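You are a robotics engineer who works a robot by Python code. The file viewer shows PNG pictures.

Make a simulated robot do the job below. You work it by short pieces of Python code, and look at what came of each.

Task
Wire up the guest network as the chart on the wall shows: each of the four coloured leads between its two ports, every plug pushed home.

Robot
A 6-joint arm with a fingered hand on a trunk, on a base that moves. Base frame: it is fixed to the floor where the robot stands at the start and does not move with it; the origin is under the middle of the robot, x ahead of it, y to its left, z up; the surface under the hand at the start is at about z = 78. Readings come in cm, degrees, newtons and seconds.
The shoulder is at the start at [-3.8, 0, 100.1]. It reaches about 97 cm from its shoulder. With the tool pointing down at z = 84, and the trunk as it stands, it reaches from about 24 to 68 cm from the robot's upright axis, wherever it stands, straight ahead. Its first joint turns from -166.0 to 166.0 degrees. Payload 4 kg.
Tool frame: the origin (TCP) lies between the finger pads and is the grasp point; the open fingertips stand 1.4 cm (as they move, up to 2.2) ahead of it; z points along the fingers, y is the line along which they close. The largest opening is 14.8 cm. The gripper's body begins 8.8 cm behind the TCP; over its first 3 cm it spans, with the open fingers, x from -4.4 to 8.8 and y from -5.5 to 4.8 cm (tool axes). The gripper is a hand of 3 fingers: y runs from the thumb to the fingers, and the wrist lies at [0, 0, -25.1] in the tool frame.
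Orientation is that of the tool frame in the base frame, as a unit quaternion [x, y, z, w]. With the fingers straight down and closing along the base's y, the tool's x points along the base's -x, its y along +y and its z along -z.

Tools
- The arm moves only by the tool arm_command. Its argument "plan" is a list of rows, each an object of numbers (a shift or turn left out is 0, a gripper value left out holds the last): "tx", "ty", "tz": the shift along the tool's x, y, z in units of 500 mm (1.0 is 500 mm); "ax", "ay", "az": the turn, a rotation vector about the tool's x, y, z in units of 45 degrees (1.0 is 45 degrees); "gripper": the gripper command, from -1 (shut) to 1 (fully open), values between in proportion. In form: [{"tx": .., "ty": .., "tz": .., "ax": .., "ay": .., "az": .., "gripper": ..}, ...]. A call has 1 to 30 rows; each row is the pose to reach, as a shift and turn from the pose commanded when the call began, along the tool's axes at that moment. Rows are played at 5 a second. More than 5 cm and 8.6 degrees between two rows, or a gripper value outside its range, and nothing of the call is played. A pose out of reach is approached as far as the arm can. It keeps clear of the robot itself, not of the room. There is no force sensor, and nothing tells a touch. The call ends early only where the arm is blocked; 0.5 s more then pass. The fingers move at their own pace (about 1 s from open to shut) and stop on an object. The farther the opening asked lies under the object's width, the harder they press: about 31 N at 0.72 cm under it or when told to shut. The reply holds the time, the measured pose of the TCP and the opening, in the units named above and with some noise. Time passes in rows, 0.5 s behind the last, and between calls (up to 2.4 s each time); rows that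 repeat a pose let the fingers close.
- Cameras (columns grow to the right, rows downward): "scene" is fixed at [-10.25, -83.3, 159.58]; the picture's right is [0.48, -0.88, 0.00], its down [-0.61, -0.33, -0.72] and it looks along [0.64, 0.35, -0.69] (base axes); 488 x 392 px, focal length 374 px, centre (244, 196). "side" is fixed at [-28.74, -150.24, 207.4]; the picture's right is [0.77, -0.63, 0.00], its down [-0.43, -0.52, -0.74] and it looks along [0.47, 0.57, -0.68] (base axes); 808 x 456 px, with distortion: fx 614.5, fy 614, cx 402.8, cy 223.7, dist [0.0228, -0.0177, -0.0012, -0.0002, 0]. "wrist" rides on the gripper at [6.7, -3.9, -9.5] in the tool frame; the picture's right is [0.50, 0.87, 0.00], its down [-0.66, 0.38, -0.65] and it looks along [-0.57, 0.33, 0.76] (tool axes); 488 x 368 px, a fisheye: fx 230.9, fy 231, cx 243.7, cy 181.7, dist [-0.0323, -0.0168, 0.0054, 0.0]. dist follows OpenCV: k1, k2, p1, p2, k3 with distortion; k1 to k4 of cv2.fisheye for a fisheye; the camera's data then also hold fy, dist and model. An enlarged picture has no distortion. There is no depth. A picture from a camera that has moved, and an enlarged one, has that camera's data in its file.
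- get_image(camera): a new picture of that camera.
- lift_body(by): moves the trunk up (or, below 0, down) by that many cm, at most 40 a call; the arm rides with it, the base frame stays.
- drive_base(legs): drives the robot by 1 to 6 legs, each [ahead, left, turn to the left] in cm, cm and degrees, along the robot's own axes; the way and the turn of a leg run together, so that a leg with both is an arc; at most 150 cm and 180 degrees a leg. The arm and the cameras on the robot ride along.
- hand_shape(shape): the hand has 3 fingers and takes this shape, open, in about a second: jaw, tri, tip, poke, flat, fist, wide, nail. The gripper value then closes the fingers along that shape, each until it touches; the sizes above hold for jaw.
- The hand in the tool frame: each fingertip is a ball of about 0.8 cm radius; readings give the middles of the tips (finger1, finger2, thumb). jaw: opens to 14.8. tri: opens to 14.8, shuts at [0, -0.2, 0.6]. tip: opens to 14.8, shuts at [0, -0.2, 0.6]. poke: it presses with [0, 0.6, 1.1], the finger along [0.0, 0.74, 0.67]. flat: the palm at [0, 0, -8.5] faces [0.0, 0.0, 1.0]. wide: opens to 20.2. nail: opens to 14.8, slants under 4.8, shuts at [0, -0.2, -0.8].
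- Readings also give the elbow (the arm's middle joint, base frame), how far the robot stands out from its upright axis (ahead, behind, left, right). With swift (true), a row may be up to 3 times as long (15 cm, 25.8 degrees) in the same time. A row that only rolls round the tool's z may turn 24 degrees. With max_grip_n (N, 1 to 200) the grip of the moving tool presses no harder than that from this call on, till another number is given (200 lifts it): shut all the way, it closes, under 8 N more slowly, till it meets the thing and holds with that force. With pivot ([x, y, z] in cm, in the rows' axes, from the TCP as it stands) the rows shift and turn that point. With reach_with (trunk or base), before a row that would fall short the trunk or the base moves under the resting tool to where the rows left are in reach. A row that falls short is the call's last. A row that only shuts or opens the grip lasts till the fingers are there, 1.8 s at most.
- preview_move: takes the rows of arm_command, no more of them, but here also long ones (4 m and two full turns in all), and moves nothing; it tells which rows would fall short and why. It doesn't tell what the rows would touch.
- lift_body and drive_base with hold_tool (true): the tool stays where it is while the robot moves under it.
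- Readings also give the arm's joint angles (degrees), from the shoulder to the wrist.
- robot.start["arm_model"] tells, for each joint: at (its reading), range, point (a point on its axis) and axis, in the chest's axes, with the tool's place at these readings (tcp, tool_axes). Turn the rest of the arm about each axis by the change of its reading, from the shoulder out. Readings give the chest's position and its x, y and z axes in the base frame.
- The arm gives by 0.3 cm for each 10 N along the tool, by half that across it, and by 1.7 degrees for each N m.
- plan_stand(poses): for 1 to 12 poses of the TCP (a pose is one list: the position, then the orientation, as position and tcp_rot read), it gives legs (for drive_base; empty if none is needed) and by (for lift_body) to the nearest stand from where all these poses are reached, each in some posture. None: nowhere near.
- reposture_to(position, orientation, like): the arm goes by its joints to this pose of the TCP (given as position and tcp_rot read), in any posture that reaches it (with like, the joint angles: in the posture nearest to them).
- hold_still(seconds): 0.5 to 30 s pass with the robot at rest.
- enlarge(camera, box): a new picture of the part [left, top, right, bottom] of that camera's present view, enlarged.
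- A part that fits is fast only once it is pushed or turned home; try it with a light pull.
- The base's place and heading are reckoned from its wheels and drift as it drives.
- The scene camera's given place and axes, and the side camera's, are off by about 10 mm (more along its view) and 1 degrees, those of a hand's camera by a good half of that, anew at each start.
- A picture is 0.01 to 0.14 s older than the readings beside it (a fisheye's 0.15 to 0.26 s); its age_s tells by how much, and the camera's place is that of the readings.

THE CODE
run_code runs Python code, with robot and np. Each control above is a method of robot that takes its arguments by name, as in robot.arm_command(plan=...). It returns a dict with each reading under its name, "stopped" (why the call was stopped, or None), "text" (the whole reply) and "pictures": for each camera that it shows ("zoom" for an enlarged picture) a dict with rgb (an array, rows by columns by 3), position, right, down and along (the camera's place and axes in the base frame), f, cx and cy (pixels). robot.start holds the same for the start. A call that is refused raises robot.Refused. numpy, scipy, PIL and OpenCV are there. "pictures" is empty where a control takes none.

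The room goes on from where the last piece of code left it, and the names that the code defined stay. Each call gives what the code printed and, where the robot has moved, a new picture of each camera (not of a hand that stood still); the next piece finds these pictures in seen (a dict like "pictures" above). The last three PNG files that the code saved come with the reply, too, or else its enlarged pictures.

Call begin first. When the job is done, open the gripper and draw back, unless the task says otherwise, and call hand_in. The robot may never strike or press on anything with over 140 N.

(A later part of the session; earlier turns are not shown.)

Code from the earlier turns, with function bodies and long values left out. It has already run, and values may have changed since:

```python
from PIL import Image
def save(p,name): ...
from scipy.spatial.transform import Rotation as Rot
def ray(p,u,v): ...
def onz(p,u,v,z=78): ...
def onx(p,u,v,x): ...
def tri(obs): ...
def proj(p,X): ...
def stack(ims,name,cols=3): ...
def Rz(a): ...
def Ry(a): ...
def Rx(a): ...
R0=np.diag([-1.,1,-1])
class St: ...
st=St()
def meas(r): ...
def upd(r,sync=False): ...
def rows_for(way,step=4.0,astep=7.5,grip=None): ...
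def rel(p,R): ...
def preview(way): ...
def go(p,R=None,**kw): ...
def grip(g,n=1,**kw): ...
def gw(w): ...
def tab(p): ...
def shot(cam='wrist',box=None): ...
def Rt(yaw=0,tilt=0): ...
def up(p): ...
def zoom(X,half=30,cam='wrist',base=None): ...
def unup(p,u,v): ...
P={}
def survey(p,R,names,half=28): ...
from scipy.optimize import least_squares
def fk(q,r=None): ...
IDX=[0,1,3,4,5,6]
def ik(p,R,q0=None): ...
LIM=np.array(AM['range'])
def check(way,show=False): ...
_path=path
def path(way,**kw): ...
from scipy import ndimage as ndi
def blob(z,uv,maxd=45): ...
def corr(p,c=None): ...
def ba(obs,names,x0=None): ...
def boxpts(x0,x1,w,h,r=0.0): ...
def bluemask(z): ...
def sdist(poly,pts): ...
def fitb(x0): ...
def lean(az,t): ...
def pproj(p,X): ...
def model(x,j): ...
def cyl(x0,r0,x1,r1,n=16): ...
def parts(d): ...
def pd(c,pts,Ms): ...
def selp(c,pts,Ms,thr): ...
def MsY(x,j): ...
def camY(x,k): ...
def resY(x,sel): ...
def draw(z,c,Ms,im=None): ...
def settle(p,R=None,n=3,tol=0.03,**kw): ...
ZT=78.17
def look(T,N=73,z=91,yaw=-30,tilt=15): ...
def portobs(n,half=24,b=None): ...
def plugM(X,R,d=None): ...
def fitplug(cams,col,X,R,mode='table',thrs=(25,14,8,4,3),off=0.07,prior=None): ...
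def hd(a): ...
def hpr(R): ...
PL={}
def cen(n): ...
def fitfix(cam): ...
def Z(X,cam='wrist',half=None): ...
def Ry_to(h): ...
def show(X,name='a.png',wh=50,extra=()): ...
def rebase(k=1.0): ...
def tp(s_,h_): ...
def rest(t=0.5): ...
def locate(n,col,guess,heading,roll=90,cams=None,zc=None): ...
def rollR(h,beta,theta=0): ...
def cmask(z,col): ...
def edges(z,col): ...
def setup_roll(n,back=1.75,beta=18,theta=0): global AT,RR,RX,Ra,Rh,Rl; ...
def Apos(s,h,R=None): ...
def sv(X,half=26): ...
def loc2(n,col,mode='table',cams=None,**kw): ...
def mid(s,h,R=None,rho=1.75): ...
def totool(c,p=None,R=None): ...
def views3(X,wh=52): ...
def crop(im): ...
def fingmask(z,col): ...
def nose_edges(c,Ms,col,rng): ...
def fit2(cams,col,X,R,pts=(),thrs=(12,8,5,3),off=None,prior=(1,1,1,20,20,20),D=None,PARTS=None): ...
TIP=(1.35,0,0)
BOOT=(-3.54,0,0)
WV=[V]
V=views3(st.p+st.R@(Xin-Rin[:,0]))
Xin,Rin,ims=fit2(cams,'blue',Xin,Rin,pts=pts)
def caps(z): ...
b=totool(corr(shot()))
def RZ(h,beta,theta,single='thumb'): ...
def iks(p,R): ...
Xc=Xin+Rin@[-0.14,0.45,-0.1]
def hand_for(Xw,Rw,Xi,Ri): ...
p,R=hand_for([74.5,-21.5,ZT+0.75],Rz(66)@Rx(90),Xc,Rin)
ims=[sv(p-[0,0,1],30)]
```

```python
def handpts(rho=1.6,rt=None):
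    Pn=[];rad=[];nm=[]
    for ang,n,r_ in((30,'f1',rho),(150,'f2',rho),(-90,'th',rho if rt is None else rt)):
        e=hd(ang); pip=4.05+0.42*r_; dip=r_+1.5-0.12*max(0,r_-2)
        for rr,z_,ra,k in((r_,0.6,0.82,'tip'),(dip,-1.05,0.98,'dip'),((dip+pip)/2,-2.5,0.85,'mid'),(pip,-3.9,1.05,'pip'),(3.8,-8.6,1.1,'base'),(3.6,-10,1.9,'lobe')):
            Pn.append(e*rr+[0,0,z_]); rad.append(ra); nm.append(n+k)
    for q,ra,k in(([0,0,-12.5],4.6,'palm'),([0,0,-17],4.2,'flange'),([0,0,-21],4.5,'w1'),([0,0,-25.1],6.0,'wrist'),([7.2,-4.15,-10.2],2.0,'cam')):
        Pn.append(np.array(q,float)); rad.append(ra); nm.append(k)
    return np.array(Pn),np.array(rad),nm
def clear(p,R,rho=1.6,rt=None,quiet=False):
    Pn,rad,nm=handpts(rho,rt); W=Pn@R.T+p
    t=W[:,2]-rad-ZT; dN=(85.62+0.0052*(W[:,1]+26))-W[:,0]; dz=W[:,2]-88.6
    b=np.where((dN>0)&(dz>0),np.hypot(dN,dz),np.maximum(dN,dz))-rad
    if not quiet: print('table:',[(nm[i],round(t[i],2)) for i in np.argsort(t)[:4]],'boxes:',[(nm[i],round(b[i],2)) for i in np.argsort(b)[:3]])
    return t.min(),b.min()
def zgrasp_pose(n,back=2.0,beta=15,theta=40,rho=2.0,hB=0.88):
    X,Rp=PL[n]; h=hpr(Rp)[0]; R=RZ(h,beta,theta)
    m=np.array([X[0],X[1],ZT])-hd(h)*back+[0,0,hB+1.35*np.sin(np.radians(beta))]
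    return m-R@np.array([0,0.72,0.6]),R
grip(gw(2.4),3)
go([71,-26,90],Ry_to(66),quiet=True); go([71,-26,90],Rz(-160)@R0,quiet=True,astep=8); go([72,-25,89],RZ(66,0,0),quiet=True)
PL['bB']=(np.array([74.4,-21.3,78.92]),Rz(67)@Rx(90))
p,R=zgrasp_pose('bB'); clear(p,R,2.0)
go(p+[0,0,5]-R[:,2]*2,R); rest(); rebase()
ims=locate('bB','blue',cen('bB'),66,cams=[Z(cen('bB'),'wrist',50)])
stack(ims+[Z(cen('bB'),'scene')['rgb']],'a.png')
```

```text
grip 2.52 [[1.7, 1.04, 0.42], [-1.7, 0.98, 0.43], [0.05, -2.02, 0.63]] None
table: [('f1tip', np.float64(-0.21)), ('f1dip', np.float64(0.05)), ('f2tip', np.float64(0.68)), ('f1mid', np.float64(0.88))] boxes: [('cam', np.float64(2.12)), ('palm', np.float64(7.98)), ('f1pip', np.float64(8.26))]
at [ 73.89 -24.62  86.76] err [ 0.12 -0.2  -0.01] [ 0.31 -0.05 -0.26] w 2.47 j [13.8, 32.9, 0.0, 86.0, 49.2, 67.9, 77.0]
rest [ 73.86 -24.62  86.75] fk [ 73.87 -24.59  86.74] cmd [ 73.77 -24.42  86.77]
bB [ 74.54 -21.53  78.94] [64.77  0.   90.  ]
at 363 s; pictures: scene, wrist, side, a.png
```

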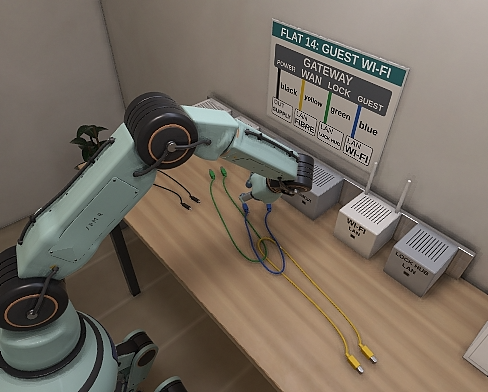

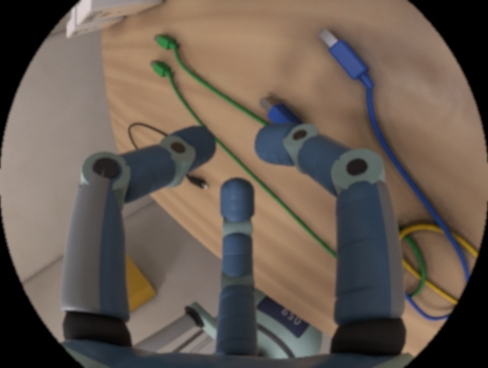

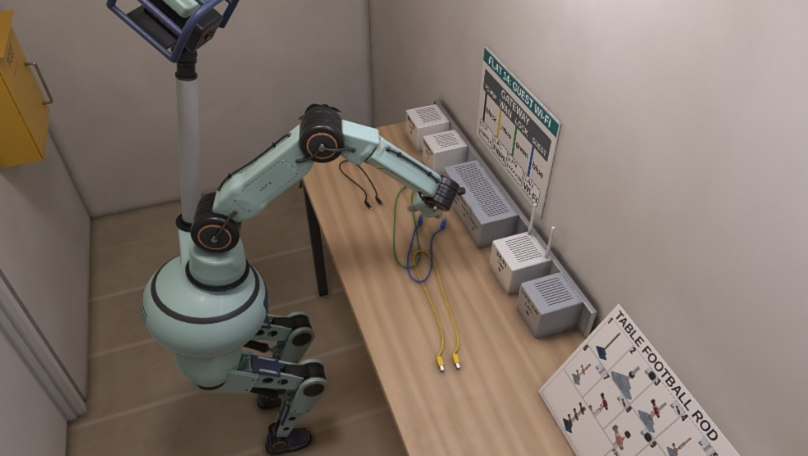

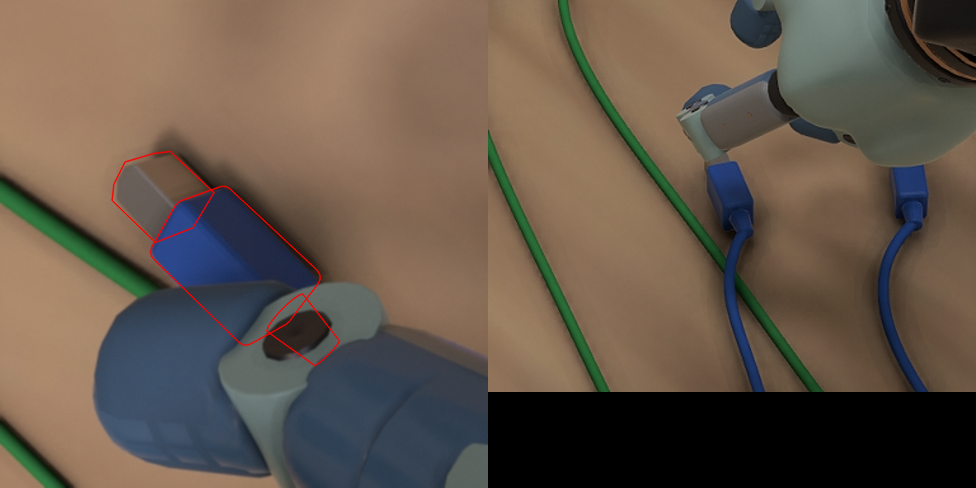

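```python
grip(gw(2.2),3)
p,R=zgrasp_pose('bB',beta=13,hB=1.08); clear(p,R,1.9)
go(p+[0,0,1.8]-R[:,2]*0.5,R,step=1); rest(); rebase()
ims=loc2('bB','blue')
p,R=zgrasp_pose('bB',beta=13,hB=1.08)
go(p,R,step=0.4); rest()
ims+=loc2('bB','blue'); X,Rp=PL['bB']
for n,f in zip(['f1','f2','th'],st.r['fingertips']): print(n,Rp.T@(st.p+st.R@f-X))
stack(ims+[Z(cen('bB'),'scene')['rgb']],'a.png')
```

```text
grip 2.12 [[1.7, 0.97, 0.58], [-1.45, 0.91, 0.58], [0.04, -1.91, 0.63]] None
table: [('f1tip', np.float64(0.05)), ('f1dip', np.float64(0.36)), ('f2tip', np.float64(0.79)), ('f1mid', np.float64(1.2))] boxes: [('cam', np.float64(2.64)), ('f1pip', np.float64(8.48)), ('palm', np.float64(8.58))]
at [ 73.63 -23.56  82.61] err [-0.25  0.04 -0.02] [0.26 0.12 0.08] w 2.09 j [12.4, 34.6, 0.0, 90.5, 53.1, 60.6, 72.2]
rest [ 73.62 -23.61  82.64] fk [ 73.75 -23.54  82.53] cmd [ 73.88 -23.6   82.63]
bB [ 74.53 -21.51  78.93] [64.52  0.   90.  ] sd [0.09 0.1  0.06 1.   1.   1.09]
at [ 74.06 -23.23  80.47] err [0.13 0.02 0.02] [-0.28 -0.33  0.34] w 2.09 j [11.8, 36.8, 0.0, 90.2, 54.1, 58.8, 70.5]
rest [ 74.05 -23.25  80.48] fk [ 74.14 -23.11  80.45] cmd [ 73.93 -23.25  80.45]
bB [ 74.43 -21.45  78.89] [60.8  0.  90. ] sd [0.13 0.14 0.07 1.   1.   1.32]
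f1 [-2.02  0.18  2.  ]
f2 [-2.21  0.94 -1.27]
th [0.13 2.31 0.62]
at 368 s; pictures: scene, wrist, side, a.png
```

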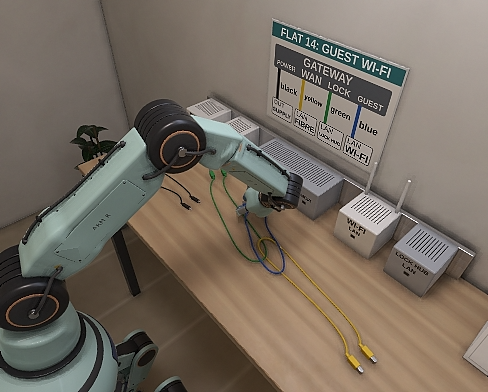

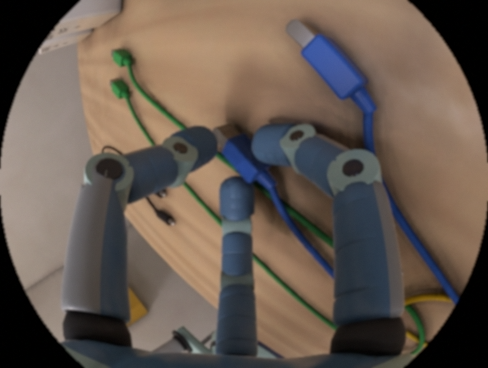

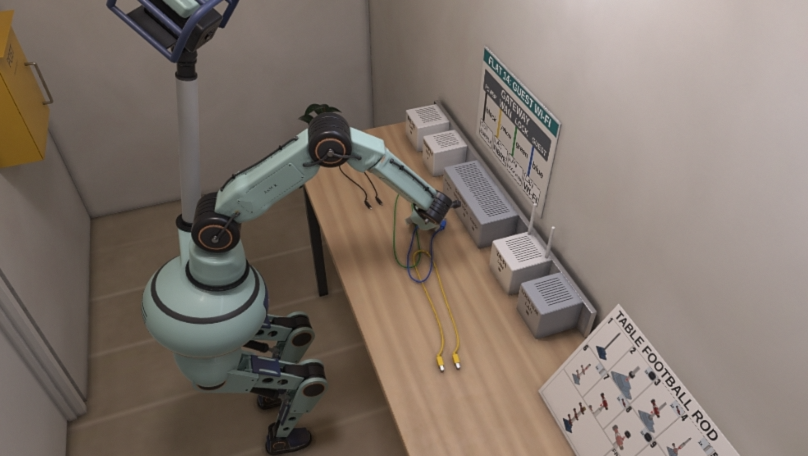

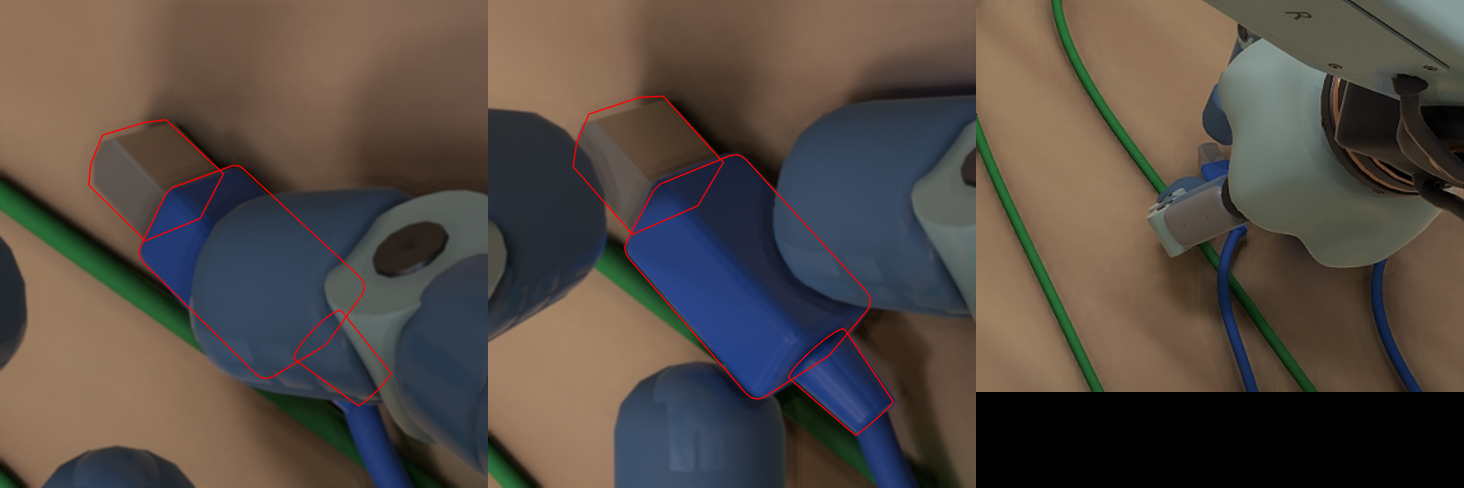

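```python
h=hpr(Rp)[0]
go(st.cp+hd(h+90)*0.28-hd(h)*0.08,step=0.3)
grip(gw(1.75),3); go(st.cp+[0,0,-0.08])
grip(-1,1,max_grip_n=15); rest(1); print(st.r['fingertips'])
def inhand(col,X,R,cams=None,**kw):
    cams=cams or [totool(Z(st.p+st.R@(X-R[:,0]*0.6),'wrist',52))]
    Xo,Ro,ims=fit2(cams,col,X,R,**kw); print('in hand',Xo,'world',st.p+st.R@Xo,hpr(st.R@Ro),'sd',fit2.sd)
    print('  tips in plug frame',[(Ro.T@(np.array(f)-Xo)).round(2).tolist() for f in st.r['fingertips']]); return Xo,Ro,ims
Xin,Rin=st.R.T@(X-st.p),st.R.T@Rp
Xin,Rin,ims=inhand('blue',Xin,Rin,thrs=(25,18,12,8,5,3),prior=(.4,.4,.4,10,10,10))
go(st.cp+[-1,0,4],step=0.8); rest(1); print(st.r['fingertips'])
Xin,Rin,i2=inhand('blue',Xin,Rin,thrs=(18,12,8,5,3),prior=(.4,.4,.4,10,10,10))
stack(ims+i2,'a.png')
```

```text
at [ 73.94 -23.02  80.56] err [0.29 0.16 0.11] [-0.28 -0.33  0.34] w 2.09 j [11.8, 36.5, 0.0, 90.8, 54.3, 58.5, 70.2]
grip 1.61 [[1.37, 0.79, 0.57], [-1.4, 0.8, 0.55], [0.02, -1.64, 0.6]] None
at [ 73.97 -23.04  80.57] err [0.32 0.14 0.2 ] [-0.28 -0.33  0.34] w 1.61 j [11.8, 36.5, 0.0, 90.8, 54.3, 58.6, 70.2]
grip 0.46 [[1.1, 0.38, 0.63], [-1.09, 0.33, 0.6], [-0.03, -0.25, 0.3]] None
rest [ 73.97 -23.04  80.59] fk [ 73.9  -23.13  80.49] cmd [ 73.65 -23.18  80.37]
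[[1.15, 0.34, 0.53], [-0.91, 0.28, 0.4], [-0.02, -0.09, 0.19]]
in hand [ 0.32 -0.46  2.36] world [ 74.75 -21.34  79.04] [66.17  7.65 91.81] sd [0.05 0.02 0.08 0.43 0.82 0.77]
  tips in plug frame [[-1.88, 0.47, 0.95], [-1.96, 0.98, -1.05], [-1.86, 1.23, -0.1]]
at [ 72.95 -23.25  84.36] err [ 0.3  -0.06 -0.01] [-0.28 -0.33  0.34] w 0.3 j [12.3, 31.5, 0.0, 93.0, 52.8, 60.5, 72.6]
rest [ 72.96 -23.23  84.34] fk [ 72.88 -23.12  84.34] cmd [ 72.65 -23.18  84.37]
[[0.67, 0.0, 0.36], [-0.88, 0.39, 0.49], [0.01, -0.06, 0.15]]
in hand [ 0.32 -0.46  2.36] world [ 73.73 -21.54  82.79] [66.18  7.84 92.02] sd [ 0.4  0.4  0.4 10.  10.  10. ]
  tips in plug frame [[-1.79, 0.92, 0.54], [-1.96, 0.84, -1.05], [-1.91, 1.23, -0.07]]
at 375 s; pictures: scene, wrist, side, a.png
```

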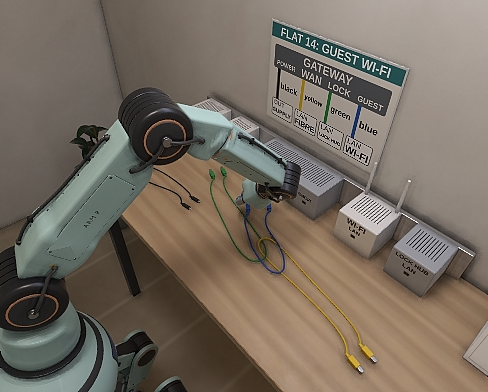

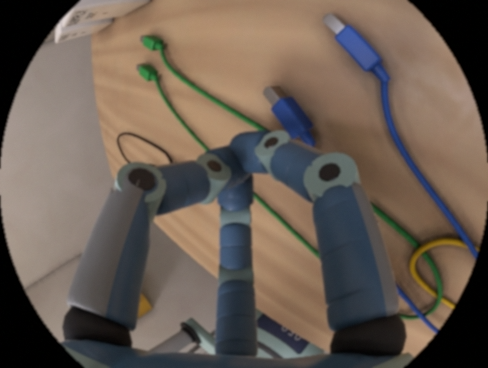

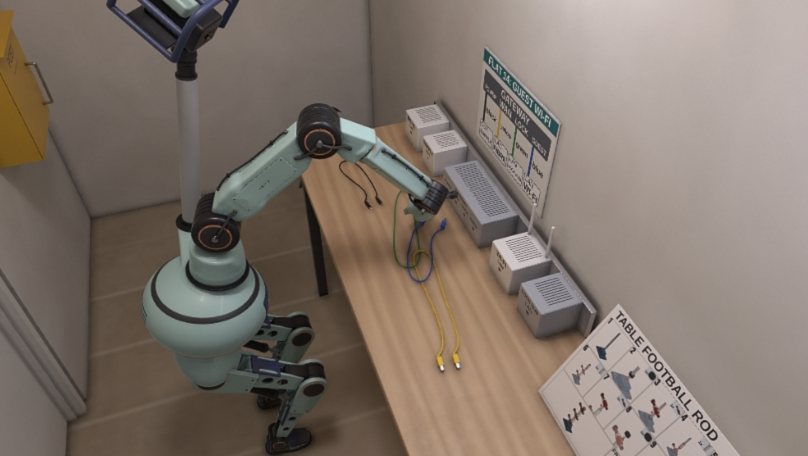

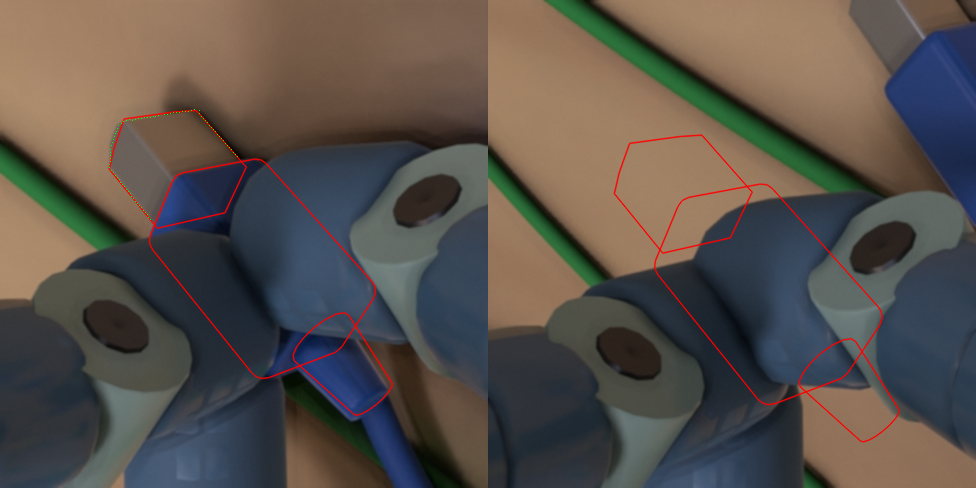

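```python
grip(gw(2.4),4)
go(st.cp+[0,0,1.5]); rest(); 
ims=locate('bB','blue',cen('bB'),66,cams=[Z(cen('bB'),'wrist',50)])
def approach(n,col,w=2.15,**kw):
    p,R=zgrasp_pose(n,**kw); clear(p,R,w/2+0.8)
    go(p+[0,0,2.2]-R[:,2]*0.3,R,step=1.5,quiet=True); grip(gw(w+0.5),2); grip(gw(w),3); f=rest(); st.cp=(f+st.p)/2; st.cR=st.R.copy()
    ims=loc2(n,col); p,R=zgrasp_pose(n,**kw)
    go(p,R,step=0.4,quiet=True); rest()
    ims+=loc2(n,col); X,Rp=PL[n]
    print('tips',[(Rp.T@(st.p+st.R@f-X)).round(2).tolist() for f in st.r['fingertips']]); return ims
ims+=approach('bB','blue',beta=0,theta=50,hB=1.0,back=1.9)
stack(ims,'a.png')
```

```text
grip 2.46 [[1.66, 0.95, 0.53], [-1.76, 1.04, 0.59], [0.01, -1.95, 0.58]] None
at [ 72.85 -23.09  85.93] err [0.2  0.09 0.06] [-0.27 -0.22  0.38] w 2.46 j [12.3, 29.9, 0.0, 92.9, 52.0, 61.6, 74.1]
rest [ 72.86 -23.1   85.92] fk [ 72.87 -23.07  85.85] cmd [ 72.65 -23.18  85.87]
bB [ 75.26 -22.07  78.92] [50.14  0.   90.  ]
table: [('f1tip', np.float64(0.01)), ('f2tip', np.float64(0.01)), ('f2dip', np.float64(0.34)), ('f1dip', np.float64(0.34))] boxes: [('cam', np.float64(7.39)), ('f1dip', np.float64(9.55)), ('f1tip', np.float64(9.6))]
grip 2.65 [[1.84, 1.04, 0.61], [-1.81, 1.07, 0.62], [0.02, -2.07, 0.59]] None
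grip 2.24 [[1.62, 0.92, 0.49], [-1.67, 0.85, 0.64], [0.02, -1.89, 0.61]] None
rest [ 73.98 -23.58  82.52] fk [ 74.12 -23.54  82.42] cmd [ 73.9  -23.71  82.5 ]
bB [ 75.21 -22.    78.83] [50.06  0.   90.  ] sd [0.07 0.08 0.13 1.   1.   0.22]
rest [ 74.05 -23.59  80.17] fk [ 74.11 -23.58  80.12] cmd [ 74.   -23.45  80.11]
bB [ 75.31 -22.07  78.87] [49.  0. 90.] sd [0.07 0.08 0.07 1.   1.   0.19]
tips [[-2.16, 0.27, 1.67], [-2.06, 0.24, -1.62], [-0.28, 2.34, 0.05]]
at 383 s; pictures: scene, wrist, side, a.png
```

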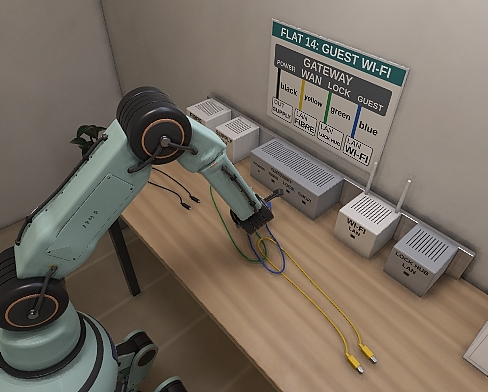

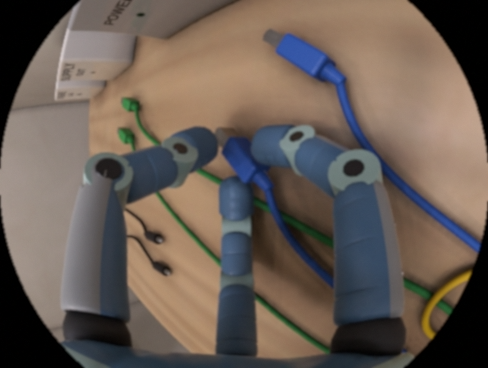

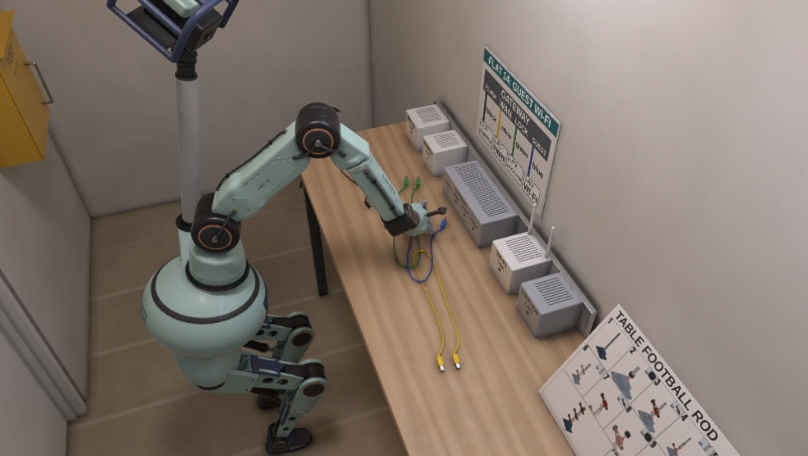

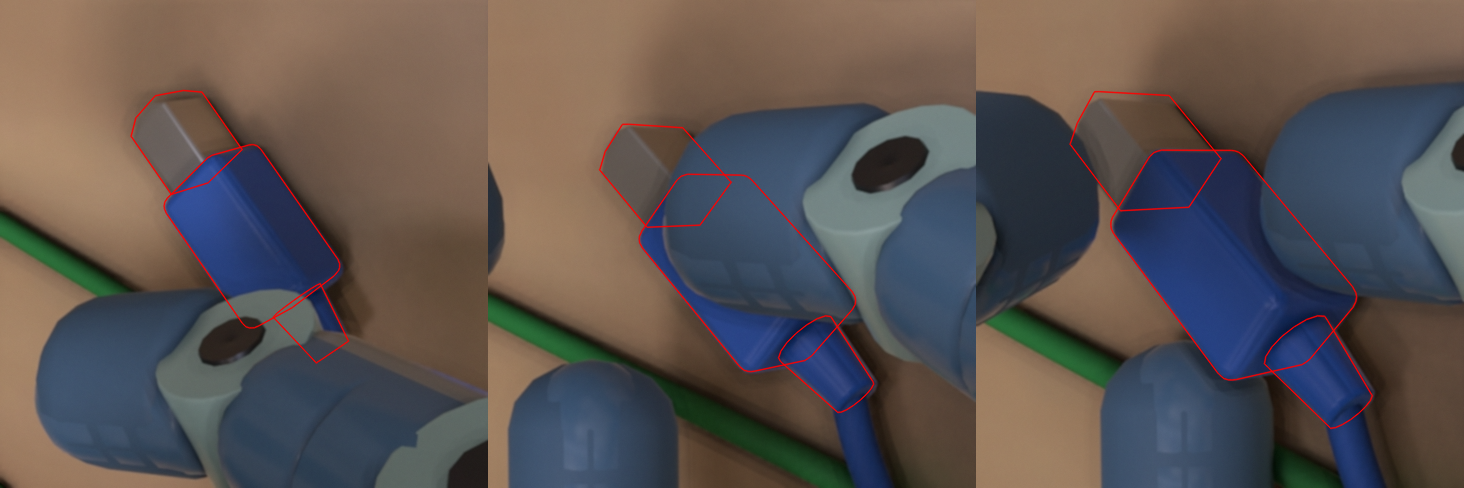

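```python
def tips(X,Rp): return [(Rp.T@(st.p+st.R@f-X)).round(2).tolist() for f in st.r['fingertips']]
X,Rp=PL['bB']; box=[195,95,315,215]; ims=[]
grip(gw(1.8),3,max_grip_n=4); go(st.cp+[0,0,-0.22]); print(tips(X,Rp)); ims.append(shot('wrist',box)['rgb'])
grip(gw(1.45),3); print(tips(X,Rp)); ims.append(shot('wrist',box)['rgb'])
rest(1); print(st.r['grip_width'],st.r['fingertips'],tips(X,Rp)); ims.append(shot('wrist',box)['rgb'])
stack(ims,'a.png')
```

```text
grip 1.72 [[1.5, 0.83, 0.64], [-1.52, 0.89, 0.6], [-0.03, -1.7, 0.6]] None
at [ 74.16 -23.52  79.93] err [ 0.16 -0.07  0.04] [-0.02  0.42 -0.09] w 1.72 j [12.6, 31.2, 0.0, 111.0, 92.2, 45.3, 36.6]
[[-1.87, 0.0, 1.58], [-1.94, 0.07, -1.31], [-0.29, 1.96, 0.03]]
grip 1.38 [[1.39, 0.84, 0.73], [-1.26, 0.64, 0.58], [0.02, -1.5, 0.62]] None
[[-1.78, -0.08, 1.47], [-1.8, 0.18, -1.18], [-0.37, 1.78, 0.09]]
rest [ 74.19 -23.46  79.9 ] fk [ 74.2  -23.5   79.94] cmd [ 74.   -23.45  79.89]
1.49 [[1.42, 0.75, 0.62], [-1.26, 0.64, 0.58], [0.02, -1.5, 0.62]] [[-1.78, 0.05, 1.49], [-1.77, 0.17, -1.19], [-0.34, 1.77, 0.08]]
at 387 s; pictures: scene, wrist, side, a.png
```

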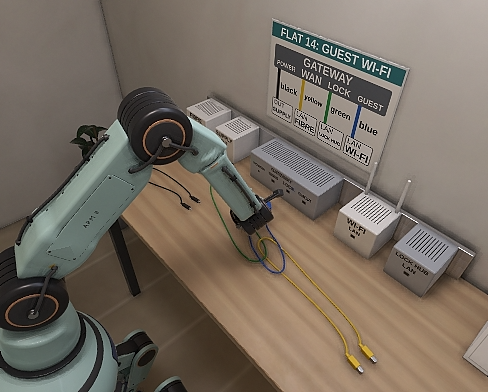

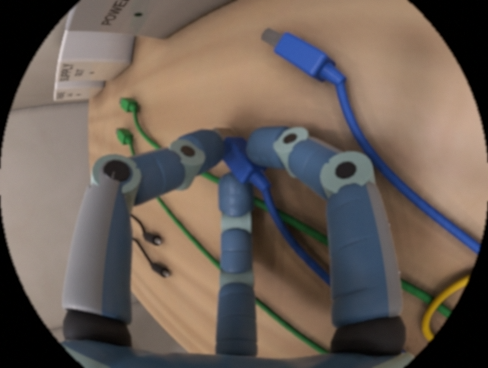

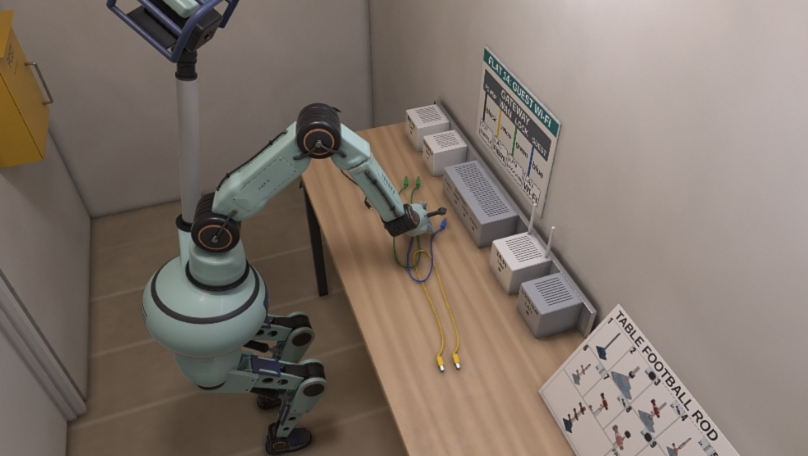

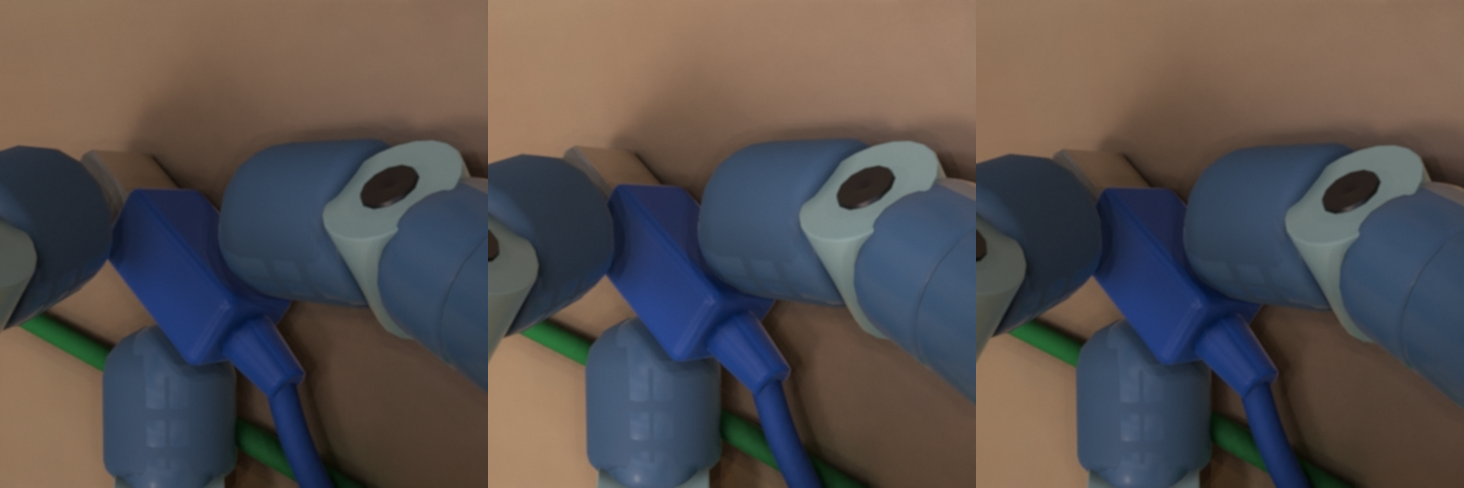

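```python
ims=[]
grip(gw(1.1),3); rest(.5); print(st.r['grip_width'],st.r['fingertips'],tips(X,Rp)); ims.append(shot('wrist',box)['rgb'])
Xin,Rin=st.R.T@(X-st.p),st.R.T@Rp
go(st.cp+[0,0,1.5],step=0.5); print(st.r['grip_width'],st.r['fingertips']); ims.append(shot('wrist',box)['rgb'])
rest(2); print(st.r['grip_width'],st.r['fingertips']); ims.append(shot('wrist',box)['rgb'])
stack(ims,'a.png')
```

```text
grip 1.41 [[1.34, 0.62, 0.54], [-1.34, 0.44, 0.51], [0.0, -1.07, 0.42]] None
rest [ 74.16 -23.46  79.9 ] fk [ 74.11 -23.49  79.89] cmd [ 74.   -23.45  79.89]
1.41 [[1.34, 0.62, 0.54], [-1.34, 0.44, 0.51], [0.0, -1.07, 0.42]] [[-1.77, 0.2, 1.39], [-1.73, 0.37, -1.29], [-0.8, 1.57, 0.04]]
at [ 73.96 -23.45  81.51] err [-0.03  0.    0.12] [-0.15  0.28 -0.29] w 1.41 j [12.6, 29.2, 0.0, 111.5, 90.8, 45.2, 38.6]
1.41 [[1.34, 0.62, 0.54], [-1.34, 0.44, 0.51], [0.0, -1.07, 0.42]]
rest [ 73.96 -23.45  81.48] fk [ 74.07 -23.4   81.41] cmd [ 74.   -23.45  81.39]
1.41 [[1.34, 0.62, 0.54], [-1.34, 0.44, 0.51], [0.0, -1.07, 0.42]]
at 391 s; pictures: scene, wrist, side, a.png
```

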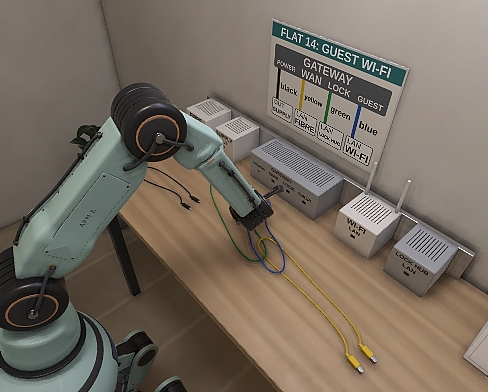

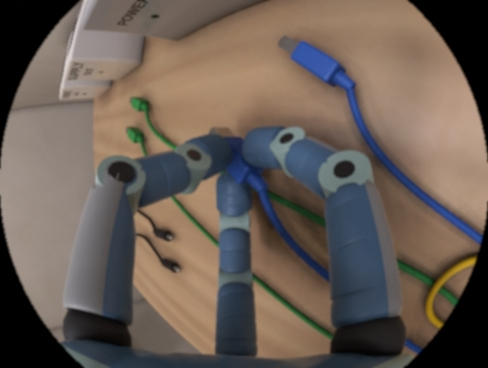

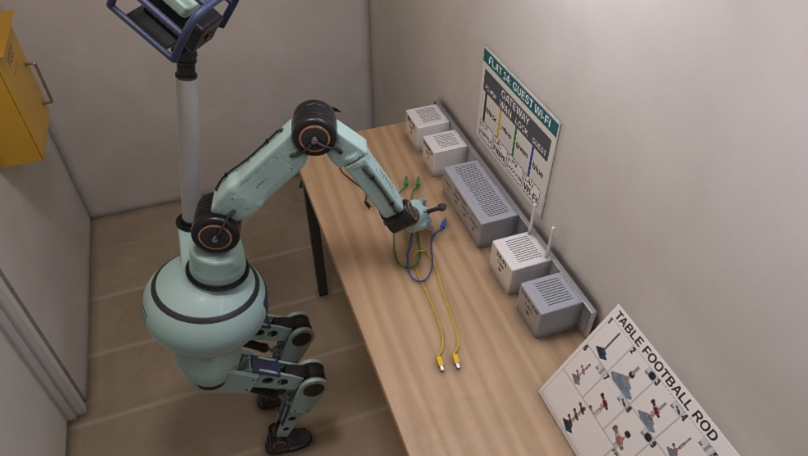

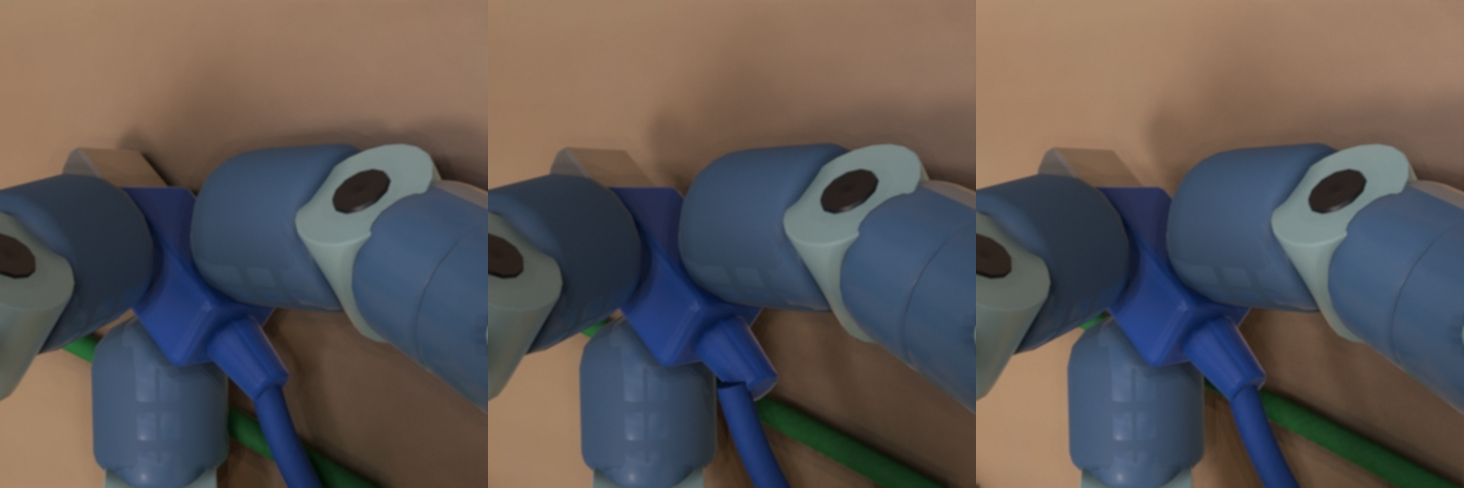

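```python
Xin,Rin,ims=inhand('blue',Xin,Rin,thrs=(12,8,5,3),prior=(.2,.2,.2,5,5,5)); stack(ims,'a.png')
def Rplug(pitch=0,roll=0,yaw=-0.3): return Rz(yaw)@Ry(pitch)@Rx(roll)   # pitch>0 nose down
def at_port(n,depth,pitch=0,roll=0,yaw=-0.3,d=(0,0,0),tipx=1.35):
    Rw=Rplug(pitch,roll,yaw); tip=P[n]+np.array(d,float)+Rw[:,0]*depth
    return hand_for(tip-Rw[:,0]*tipx,Rw,Xin,Rin)
for pitch,roll in[(0,0),(4,0),(4,4),(7,4)]:
    for dep in(0,1.3):
        p,R=at_port('GUEST',dep,pitch,roll); print(pitch,roll,dep,end=' '); clear(p,R,1.45,1.07)
p,R=at_port('GUEST',-8,15,20,d=(0,0,3)); print(p,iks(p,R))
def jpath(qg,n=None,q0=None):
    q0=np.array(st.r['joint angles'] if q0 is None else q0,float); qg=np.array(qg,float)
    n=n or int(np.abs(qg-q0).max()/4)+1
    return [fk(q0+(qg-q0)*s) for s in np.linspace(0,1,n+1)[1:]]
go(st.cp+[-2,-1,5],step=1)
qg,e=ik(p,R,[-12,40,0,110,60,-50,82]); print(qg,e)
way=jpath(qg); print(len(way)); print(np.array([np.r_[w[0],hpr(w[1]@Rin),clear(*w,quiet=True)] for w in way[::3]]))
print(robot.preview_move(plan=[rel(*w) for w in way])['text'])
```

```text
in hand [ 0.14 -0.59  1.7 ] world [ 75.15 -22.25  80.83] [54.39  6.67 84.87] sd [0.13 0.03 0.31 2.57 1.16 2.71]
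  tips in plug frame [[-1.73, -0.47, 1.03], [-1.45, -0.04, -1.61], [-0.79, 1.12, -0.09]]
0 0 0 table: [('wrist', np.float64(-1.75)), ('f2pip', np.float64(-0.95)), ('f2lobe', np.float64(-0.86)), ('palm', np.float64(-0.26))] boxes: [('thtip', np.float64(1.1)), ('thdip', np.float64(1.49)), ('f2tip', np.float64(2.0))]
0 0 1.3 table: [('wrist', np.float64(-1.75)), ('f2pip', np.float64(-0.95)), ('f2lobe', np.float64(-0.86)), ('palm', np.float64(-0.26))] boxes: [('thtip', np.float64(-0.2)), ('thdip', np.float64(0.19)), ('f2tip', np.float64(0.7))]
4 0 0 table: [('f2pip', np.float64(-0.43)), ('wrist', np.float64(-0.08)), ('f2lobe', np.float64(-0.01)), ('f2mid', np.float64(0.48))] boxes: [('thtip', np.float64(1.1)), ('thdip', np.float64(1.48)), ('f2tip', np.float64(2.1))]
4 0 1.3 table: [('f2pip', np.float64(-0.52)), ('wrist', np.float64(-0.17)), ('f2lobe', np.float64(-0.1)), ('f2mid', np.float64(0.39))] boxes: [('thtip', np.float64(-0.19)), ('thdip', np.float64(0.18)), ('f2tip', np.float64(0.8))]
4 4 0 table: [('f2pip', np.float64(-0.34)), ('f2lobe', np.float64(0.34)), ('f2mid', np.float64(0.53)), ('f2base', np.float64(0.83))] boxes: [('thtip', np.float64(1.1)), ('thdip', np.float64(1.46)), ('f2tip', np.float64(2.1))]
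4 4 1.3 table: [('f2pip', np.float64(-0.43)), ('f2lobe', np.float64(0.25)), ('f2mid', np.float64(0.44)), ('f2base', np.float64(0.74))] boxes: [('thtip', np.float64(-0.2)), ('thdip', np.float64(0.16)), ('f2tip', np.float64(0.8))]
7 4 0 table: [('f2pip', np.float64(0.07)), ('f2mid', np.float64(0.86)), ('f2lobe', np.float64(0.99)), ('f2dip', np.float64(1.32))] boxes: [('thtip', np.float64(1.09)), ('thdip', np.float64(1.43)), ('f1tip', np.float64(2.06))]
7 4 1.3 table: [('f2pip', np.float64(-0.09)), ('f2mid', np.float64(0.7)), ('f2lobe', np.float64(0.83)), ('f2dip', np.float64(1.16))] boxes: [('thtip', np.float64(-0.2)), ('thdip', np.float64(0.14)), ('f1tip', np.float64(0.77))]
[ 74.93 -34.63  88.65] [[-9, 22, 0, 125, -127, 54, -94], [-9, 22, 0, 125, 53, -54, 85]]
at [ 71.98 -24.54  86.29] err [-0.01 -0.09 -0.1 ] [-0.1   0.27 -0.34] w 1.41 j [14.8, 21.6, 0.0, 115.1, 85.2, 46.9, 44.2]
[ -9.39  22.43   0.   124.66  52.98 -53.6   85.47] 8.142433044365332e-07
26
[[ 71.7  -24.76  84.95  53.18  10.05  84.84   4.97  11.14]
 [ 70.96 -26.2   81.66  49.02  19.67  82.72   1.64  10.53]
 [ 70.43 -28.09  79.37  43.35  27.92  77.81  -0.71  10.54]
 [ 70.25 -30.18  78.17  35.7   34.04  69.92  -2.    10.78]
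 [ 70.51 -32.21  78.07  26.33  37.23  59.46  -2.2   11.08]
 [ 71.19 -33.92  79.03  16.59  36.93  47.87  -1.35  11.51]
 [ 72.22 -35.07  80.98   8.34  33.21  37.1    0.49  10.83]
 [ 73.42 -35.46  83.81   2.76  26.69  28.34   2.9    9.74]
 [ 74.59 -34.99  87.34   0.03  18.16  21.77   5.79   8.68]]
every row is in reach
fingertips at the last pose, as now bent (base frame): [[59.4, -58.5, 89.4], [59.4, -57.2, 87.1], [60.7, -57.0, 88.7]]
at 393 s; pictures: scene, wrist, side, a.png
```

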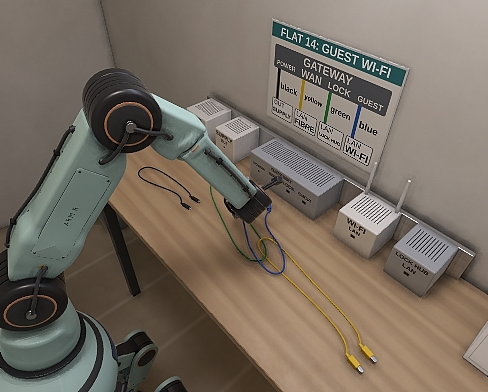

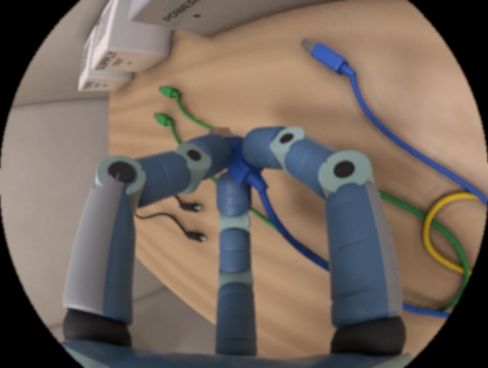

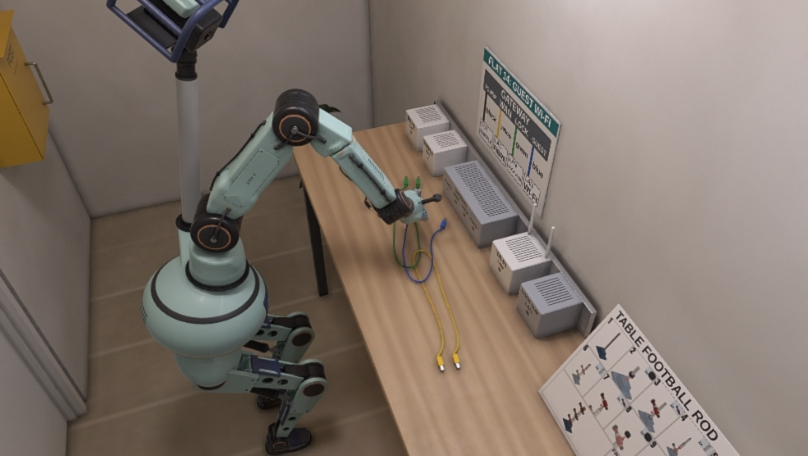

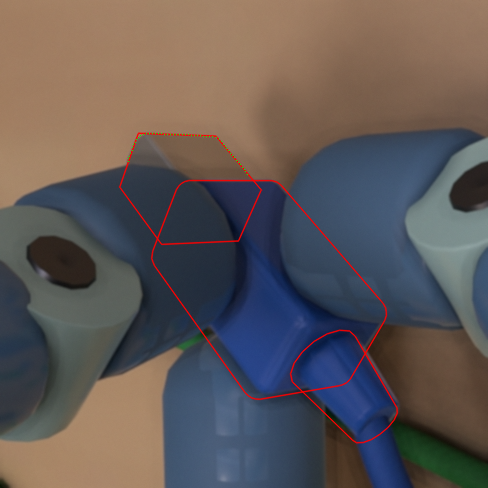

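```python
X,Rp=PL['bB']; pg,Rg=np.array([74.16,-23.46,79.9]),RZ(49.8,0,50)
Xin,Rin=Rg.T@(X+[0,0,0.04]-pg),Rg.T@Rp; print(Xin)
def wpath(pgoal,qg,bump=0.0,dq=4.0):
    q0=np.array(st.r['joint angles'],float); qg=np.array(qg,float); n=int(np.abs(qg-q0).max()/dq)+1; p0=st.cp.copy(); q=q0.copy(); out=[]
    for s_ in np.linspace(0,1,n+1)[1:]:
        pt=p0+(np.array(pgoal)-p0)*s_+[0,0,bump*np.sin(np.pi*s_)]; w=q0+(qg-q0)*s_
        def f(x): w[[0,1,3]]=x; return fk(w)[0]-pt
        w[[0,1,3]]=least_squares(f,q[[0,1,3]]).x; q=w.copy(); out.append((*fk(q),q.copy()))
    return out
def swing(p,R,seed,bump=0.0,run=True,minclear=1.5):
    qg,e=ik(np.array(p,float),R,seed); assert e<0.05,(qg,e)
    W=wpath(p,qg,bump); way=[w[:2] for w in W]
    cl=np.array([clear(*w,quiet=True) for w in way]); Q=np.array([w[2] for w in W])
    print('goal',qg,'min clear',cl.min(0),'n',len(way),'j3 max',Q[:,3].max())
    assert cl.min()>minclear and np.all(Q[:,IDX]>LIM[IDX,0]+2) and np.all(Q[:,IDX]<LIM[IDX,1]-2)
    if run: _path(way,step=4.5,astep=8)
p,R=at_port('GUEST',-7,5,5,d=(0,0,5)); print(p)
swing(p,R,[-12,40,0,110,60,-50,82],bump=2); rest(); print(st.r['fingertips'])
V=views3(st.p+st.R@(Xin-Rin[:,0]*0.3))
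stack([crop(draw(z,totool(z),plugM(Xin,Rin))) for z in V],'a.png')
```

```text
[-0.03 -0.41  2.02]
[ 75.54 -34.18  88.85]
goal [-13.47  32.7    0.   121.01  55.03 -75.4   75.97] min clear [6.09 7.73] n 31 j3 max 123.03881095580914
at [ 75.62 -34.22  88.87] err [ 0.08 -0.05  0.02] [ 0.03  0.13 -0.22] w 1.4 j [-13.5, 32.7, 0.0, 120.7, 55.4, -75.2, 75.6]
rest [ 75.62 -34.22  88.85] fk [ 75.62 -34.23  88.88] cmd [ 75.54 -34.18  88.85]
[[1.34, 0.62, 0.54], [-1.34, 0.44, 0.51], [0.0, -1.07, 0.42]]
at 400 s; pictures: scene, wrist, side, a.png
```

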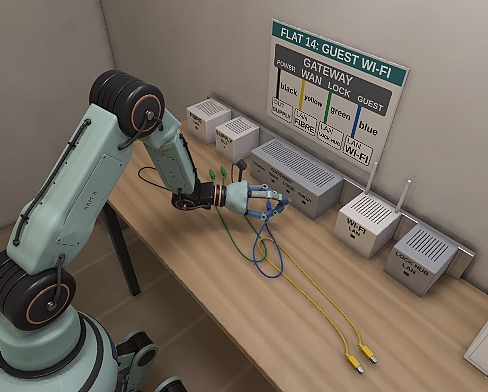

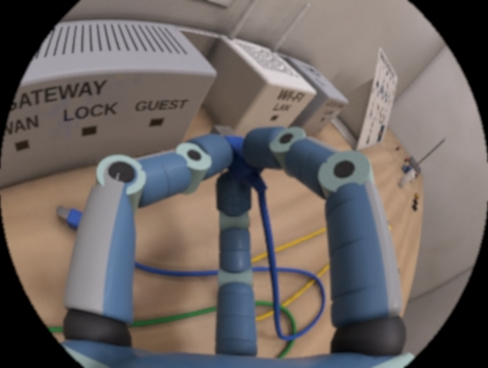

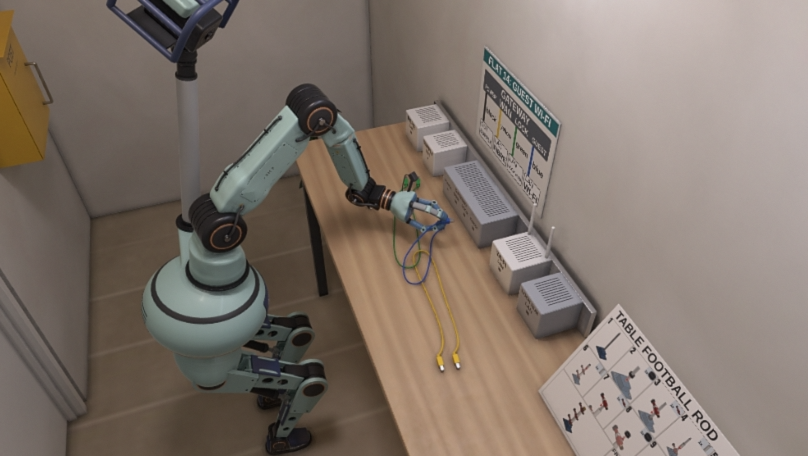

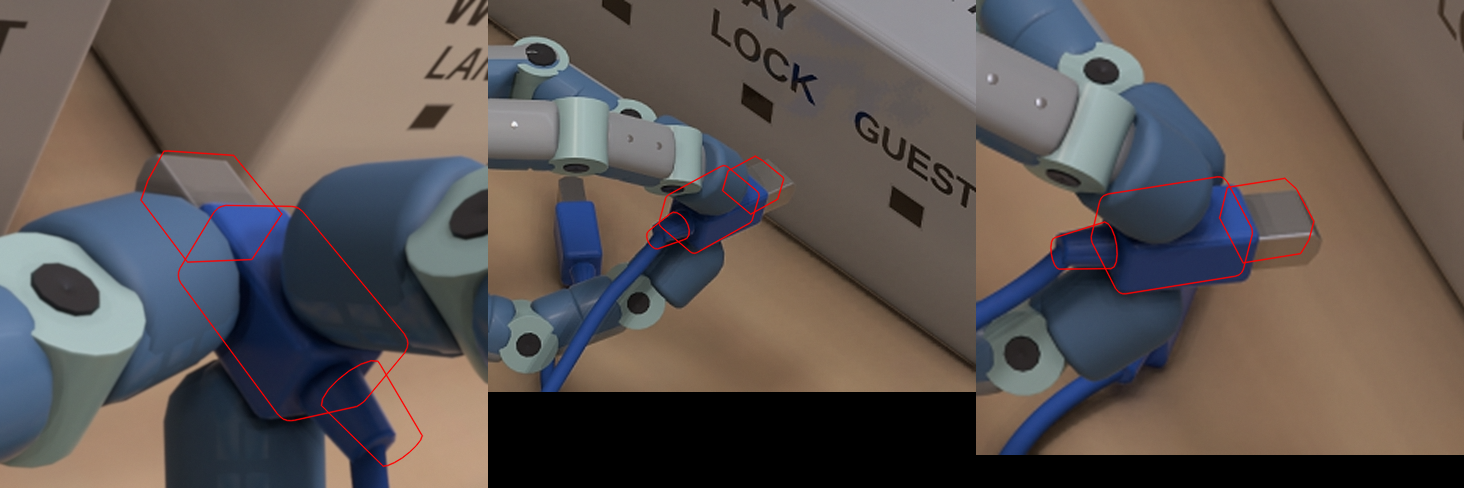

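```python
cams=[totool(z) for z in V]
pts=[(1,TIP,(785-488,178)),(2,TIP,(1316-976+160,226)),(0,BOOT,(373,450)),(2,BOOT,(1058-976+160,250))]
Xin,Rin,ims=inhand('blue',Xin,Rin,cams,pts=pts,thrs=(10,8,5,3),off=[.05,.15,.15],prior=(.3,.3,.3,8,8,8)); print([c_['tR']@o for c_,o in zip(cams,fit2.off)])
stack(ims,'a.png')
for pitch,roll in[(0,0),(4,0),(4,4),(7,4)]:
    for dep in(0,1.3):
        p,R=at_port('GUEST',dep,pitch,roll); print(pitch,roll,dep,end=' '); clear(p,R,1.45,1.07)
Image.fromarray(Z(st.p-st.R[:,2]*14,'side',70)['rgb']).save('b.png')
```

```text
in hand [-0.19 -0.53  2.18] world [ 77.59 -35.21  88.37] [-2.96  7.39  3.9 ] sd [0.06 0.05 0.09 0.36 0.61 0.49]
  tips in plug frame [[-2.04, 0.06, 1.49], [-1.89, 0.26, -1.19], [-1.08, 1.49, 0.19]]
[array([ 0.01, -0.01, -0.  ]), array([-0.16,  0.12, -0.01]), array([-0.01, -0.01,  0.09])]
0 0 0 table: [('wrist', np.float64(-1.41)), ('f2pip', np.float64(-0.36)), ('f2lobe', np.float64(-0.34)), ('palm', np.float64(0.1))] boxes: [('thtip', np.float64(1.39)), ('thdip', np.float64(1.64)), ('thmid', np.float64(2.33))]
0 0 1.3 table: [('wrist', np.float64(-1.41)), ('f2pip', np.float64(-0.36)), ('f2lobe', np.float64(-0.34)), ('palm', np.float64(0.1))] boxes: [('thtip', np.float64(0.09)), ('thdip', np.float64(0.34)), ('thmid', np.float64(1.03))]
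4 0 0 table: [('f2pip', np.float64(0.2)), ('wrist', np.float64(0.22)), ('f2lobe', np.float64(0.53)), ('palm', np.float64(1.03))] boxes: [('thtip', np.float64(1.37)), ('thdip', np.float64(1.61)), ('thmid', np.float64(2.31))]
4 0 1.3 table: [('f2pip', np.float64(0.1)), ('wrist', np.float64(0.13)), ('f2lobe', np.float64(0.44)), ('palm', np.float64(0.94))] boxes: [('thtip', np.float64(0.08)), ('thdip', np.float64(0.32)), ('thmid', np.float64(1.01))]
4 4 0 table: [('f2pip', np.float64(0.31)), ('f2lobe', np.float64(0.93)), ('f2mid', np.float64(1.14)), ('wrist', np.float64(1.34))] boxes: [('thtip', np.float64(1.37)), ('thdip', np.float64(1.6)), ('thmid', np.float64(2.28))]
4 4 1.3 table: [('f2pip', np.float64(0.22)), ('f2lobe', np.float64(0.84)), ('f2mid', np.float64(1.05)), ('wrist', np.float64(1.25))] boxes: [('thtip', np.float64(0.07)), ('thdip', np.float64(0.3)), ('thmid', np.float64(0.99))]
7 4 0 table: [('f2pip', np.float64(0.73)), ('f2mid', np.float64(1.49)), ('f2lobe', np.float64(1.59)), ('f2dip', np.float64(1.91))] boxes: [('thtip', np.float64(1.34)), ('thdip', np.float64(1.56)), ('thmid', np.float64(2.24))]
7 4 1.3 table: [('f2pip', np.float64(0.58)), ('f2mid', np.float64(1.33)), ('f2lobe', np.float64(1.43)), ('f2dip', np.float64(1.75))] boxes: [('thtip', np.float64(0.05)), ('thdip', np.float64(0.27)), ('thmid', np.float64(0.95))]
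at 400 s; pictures: a.png, b.png
```

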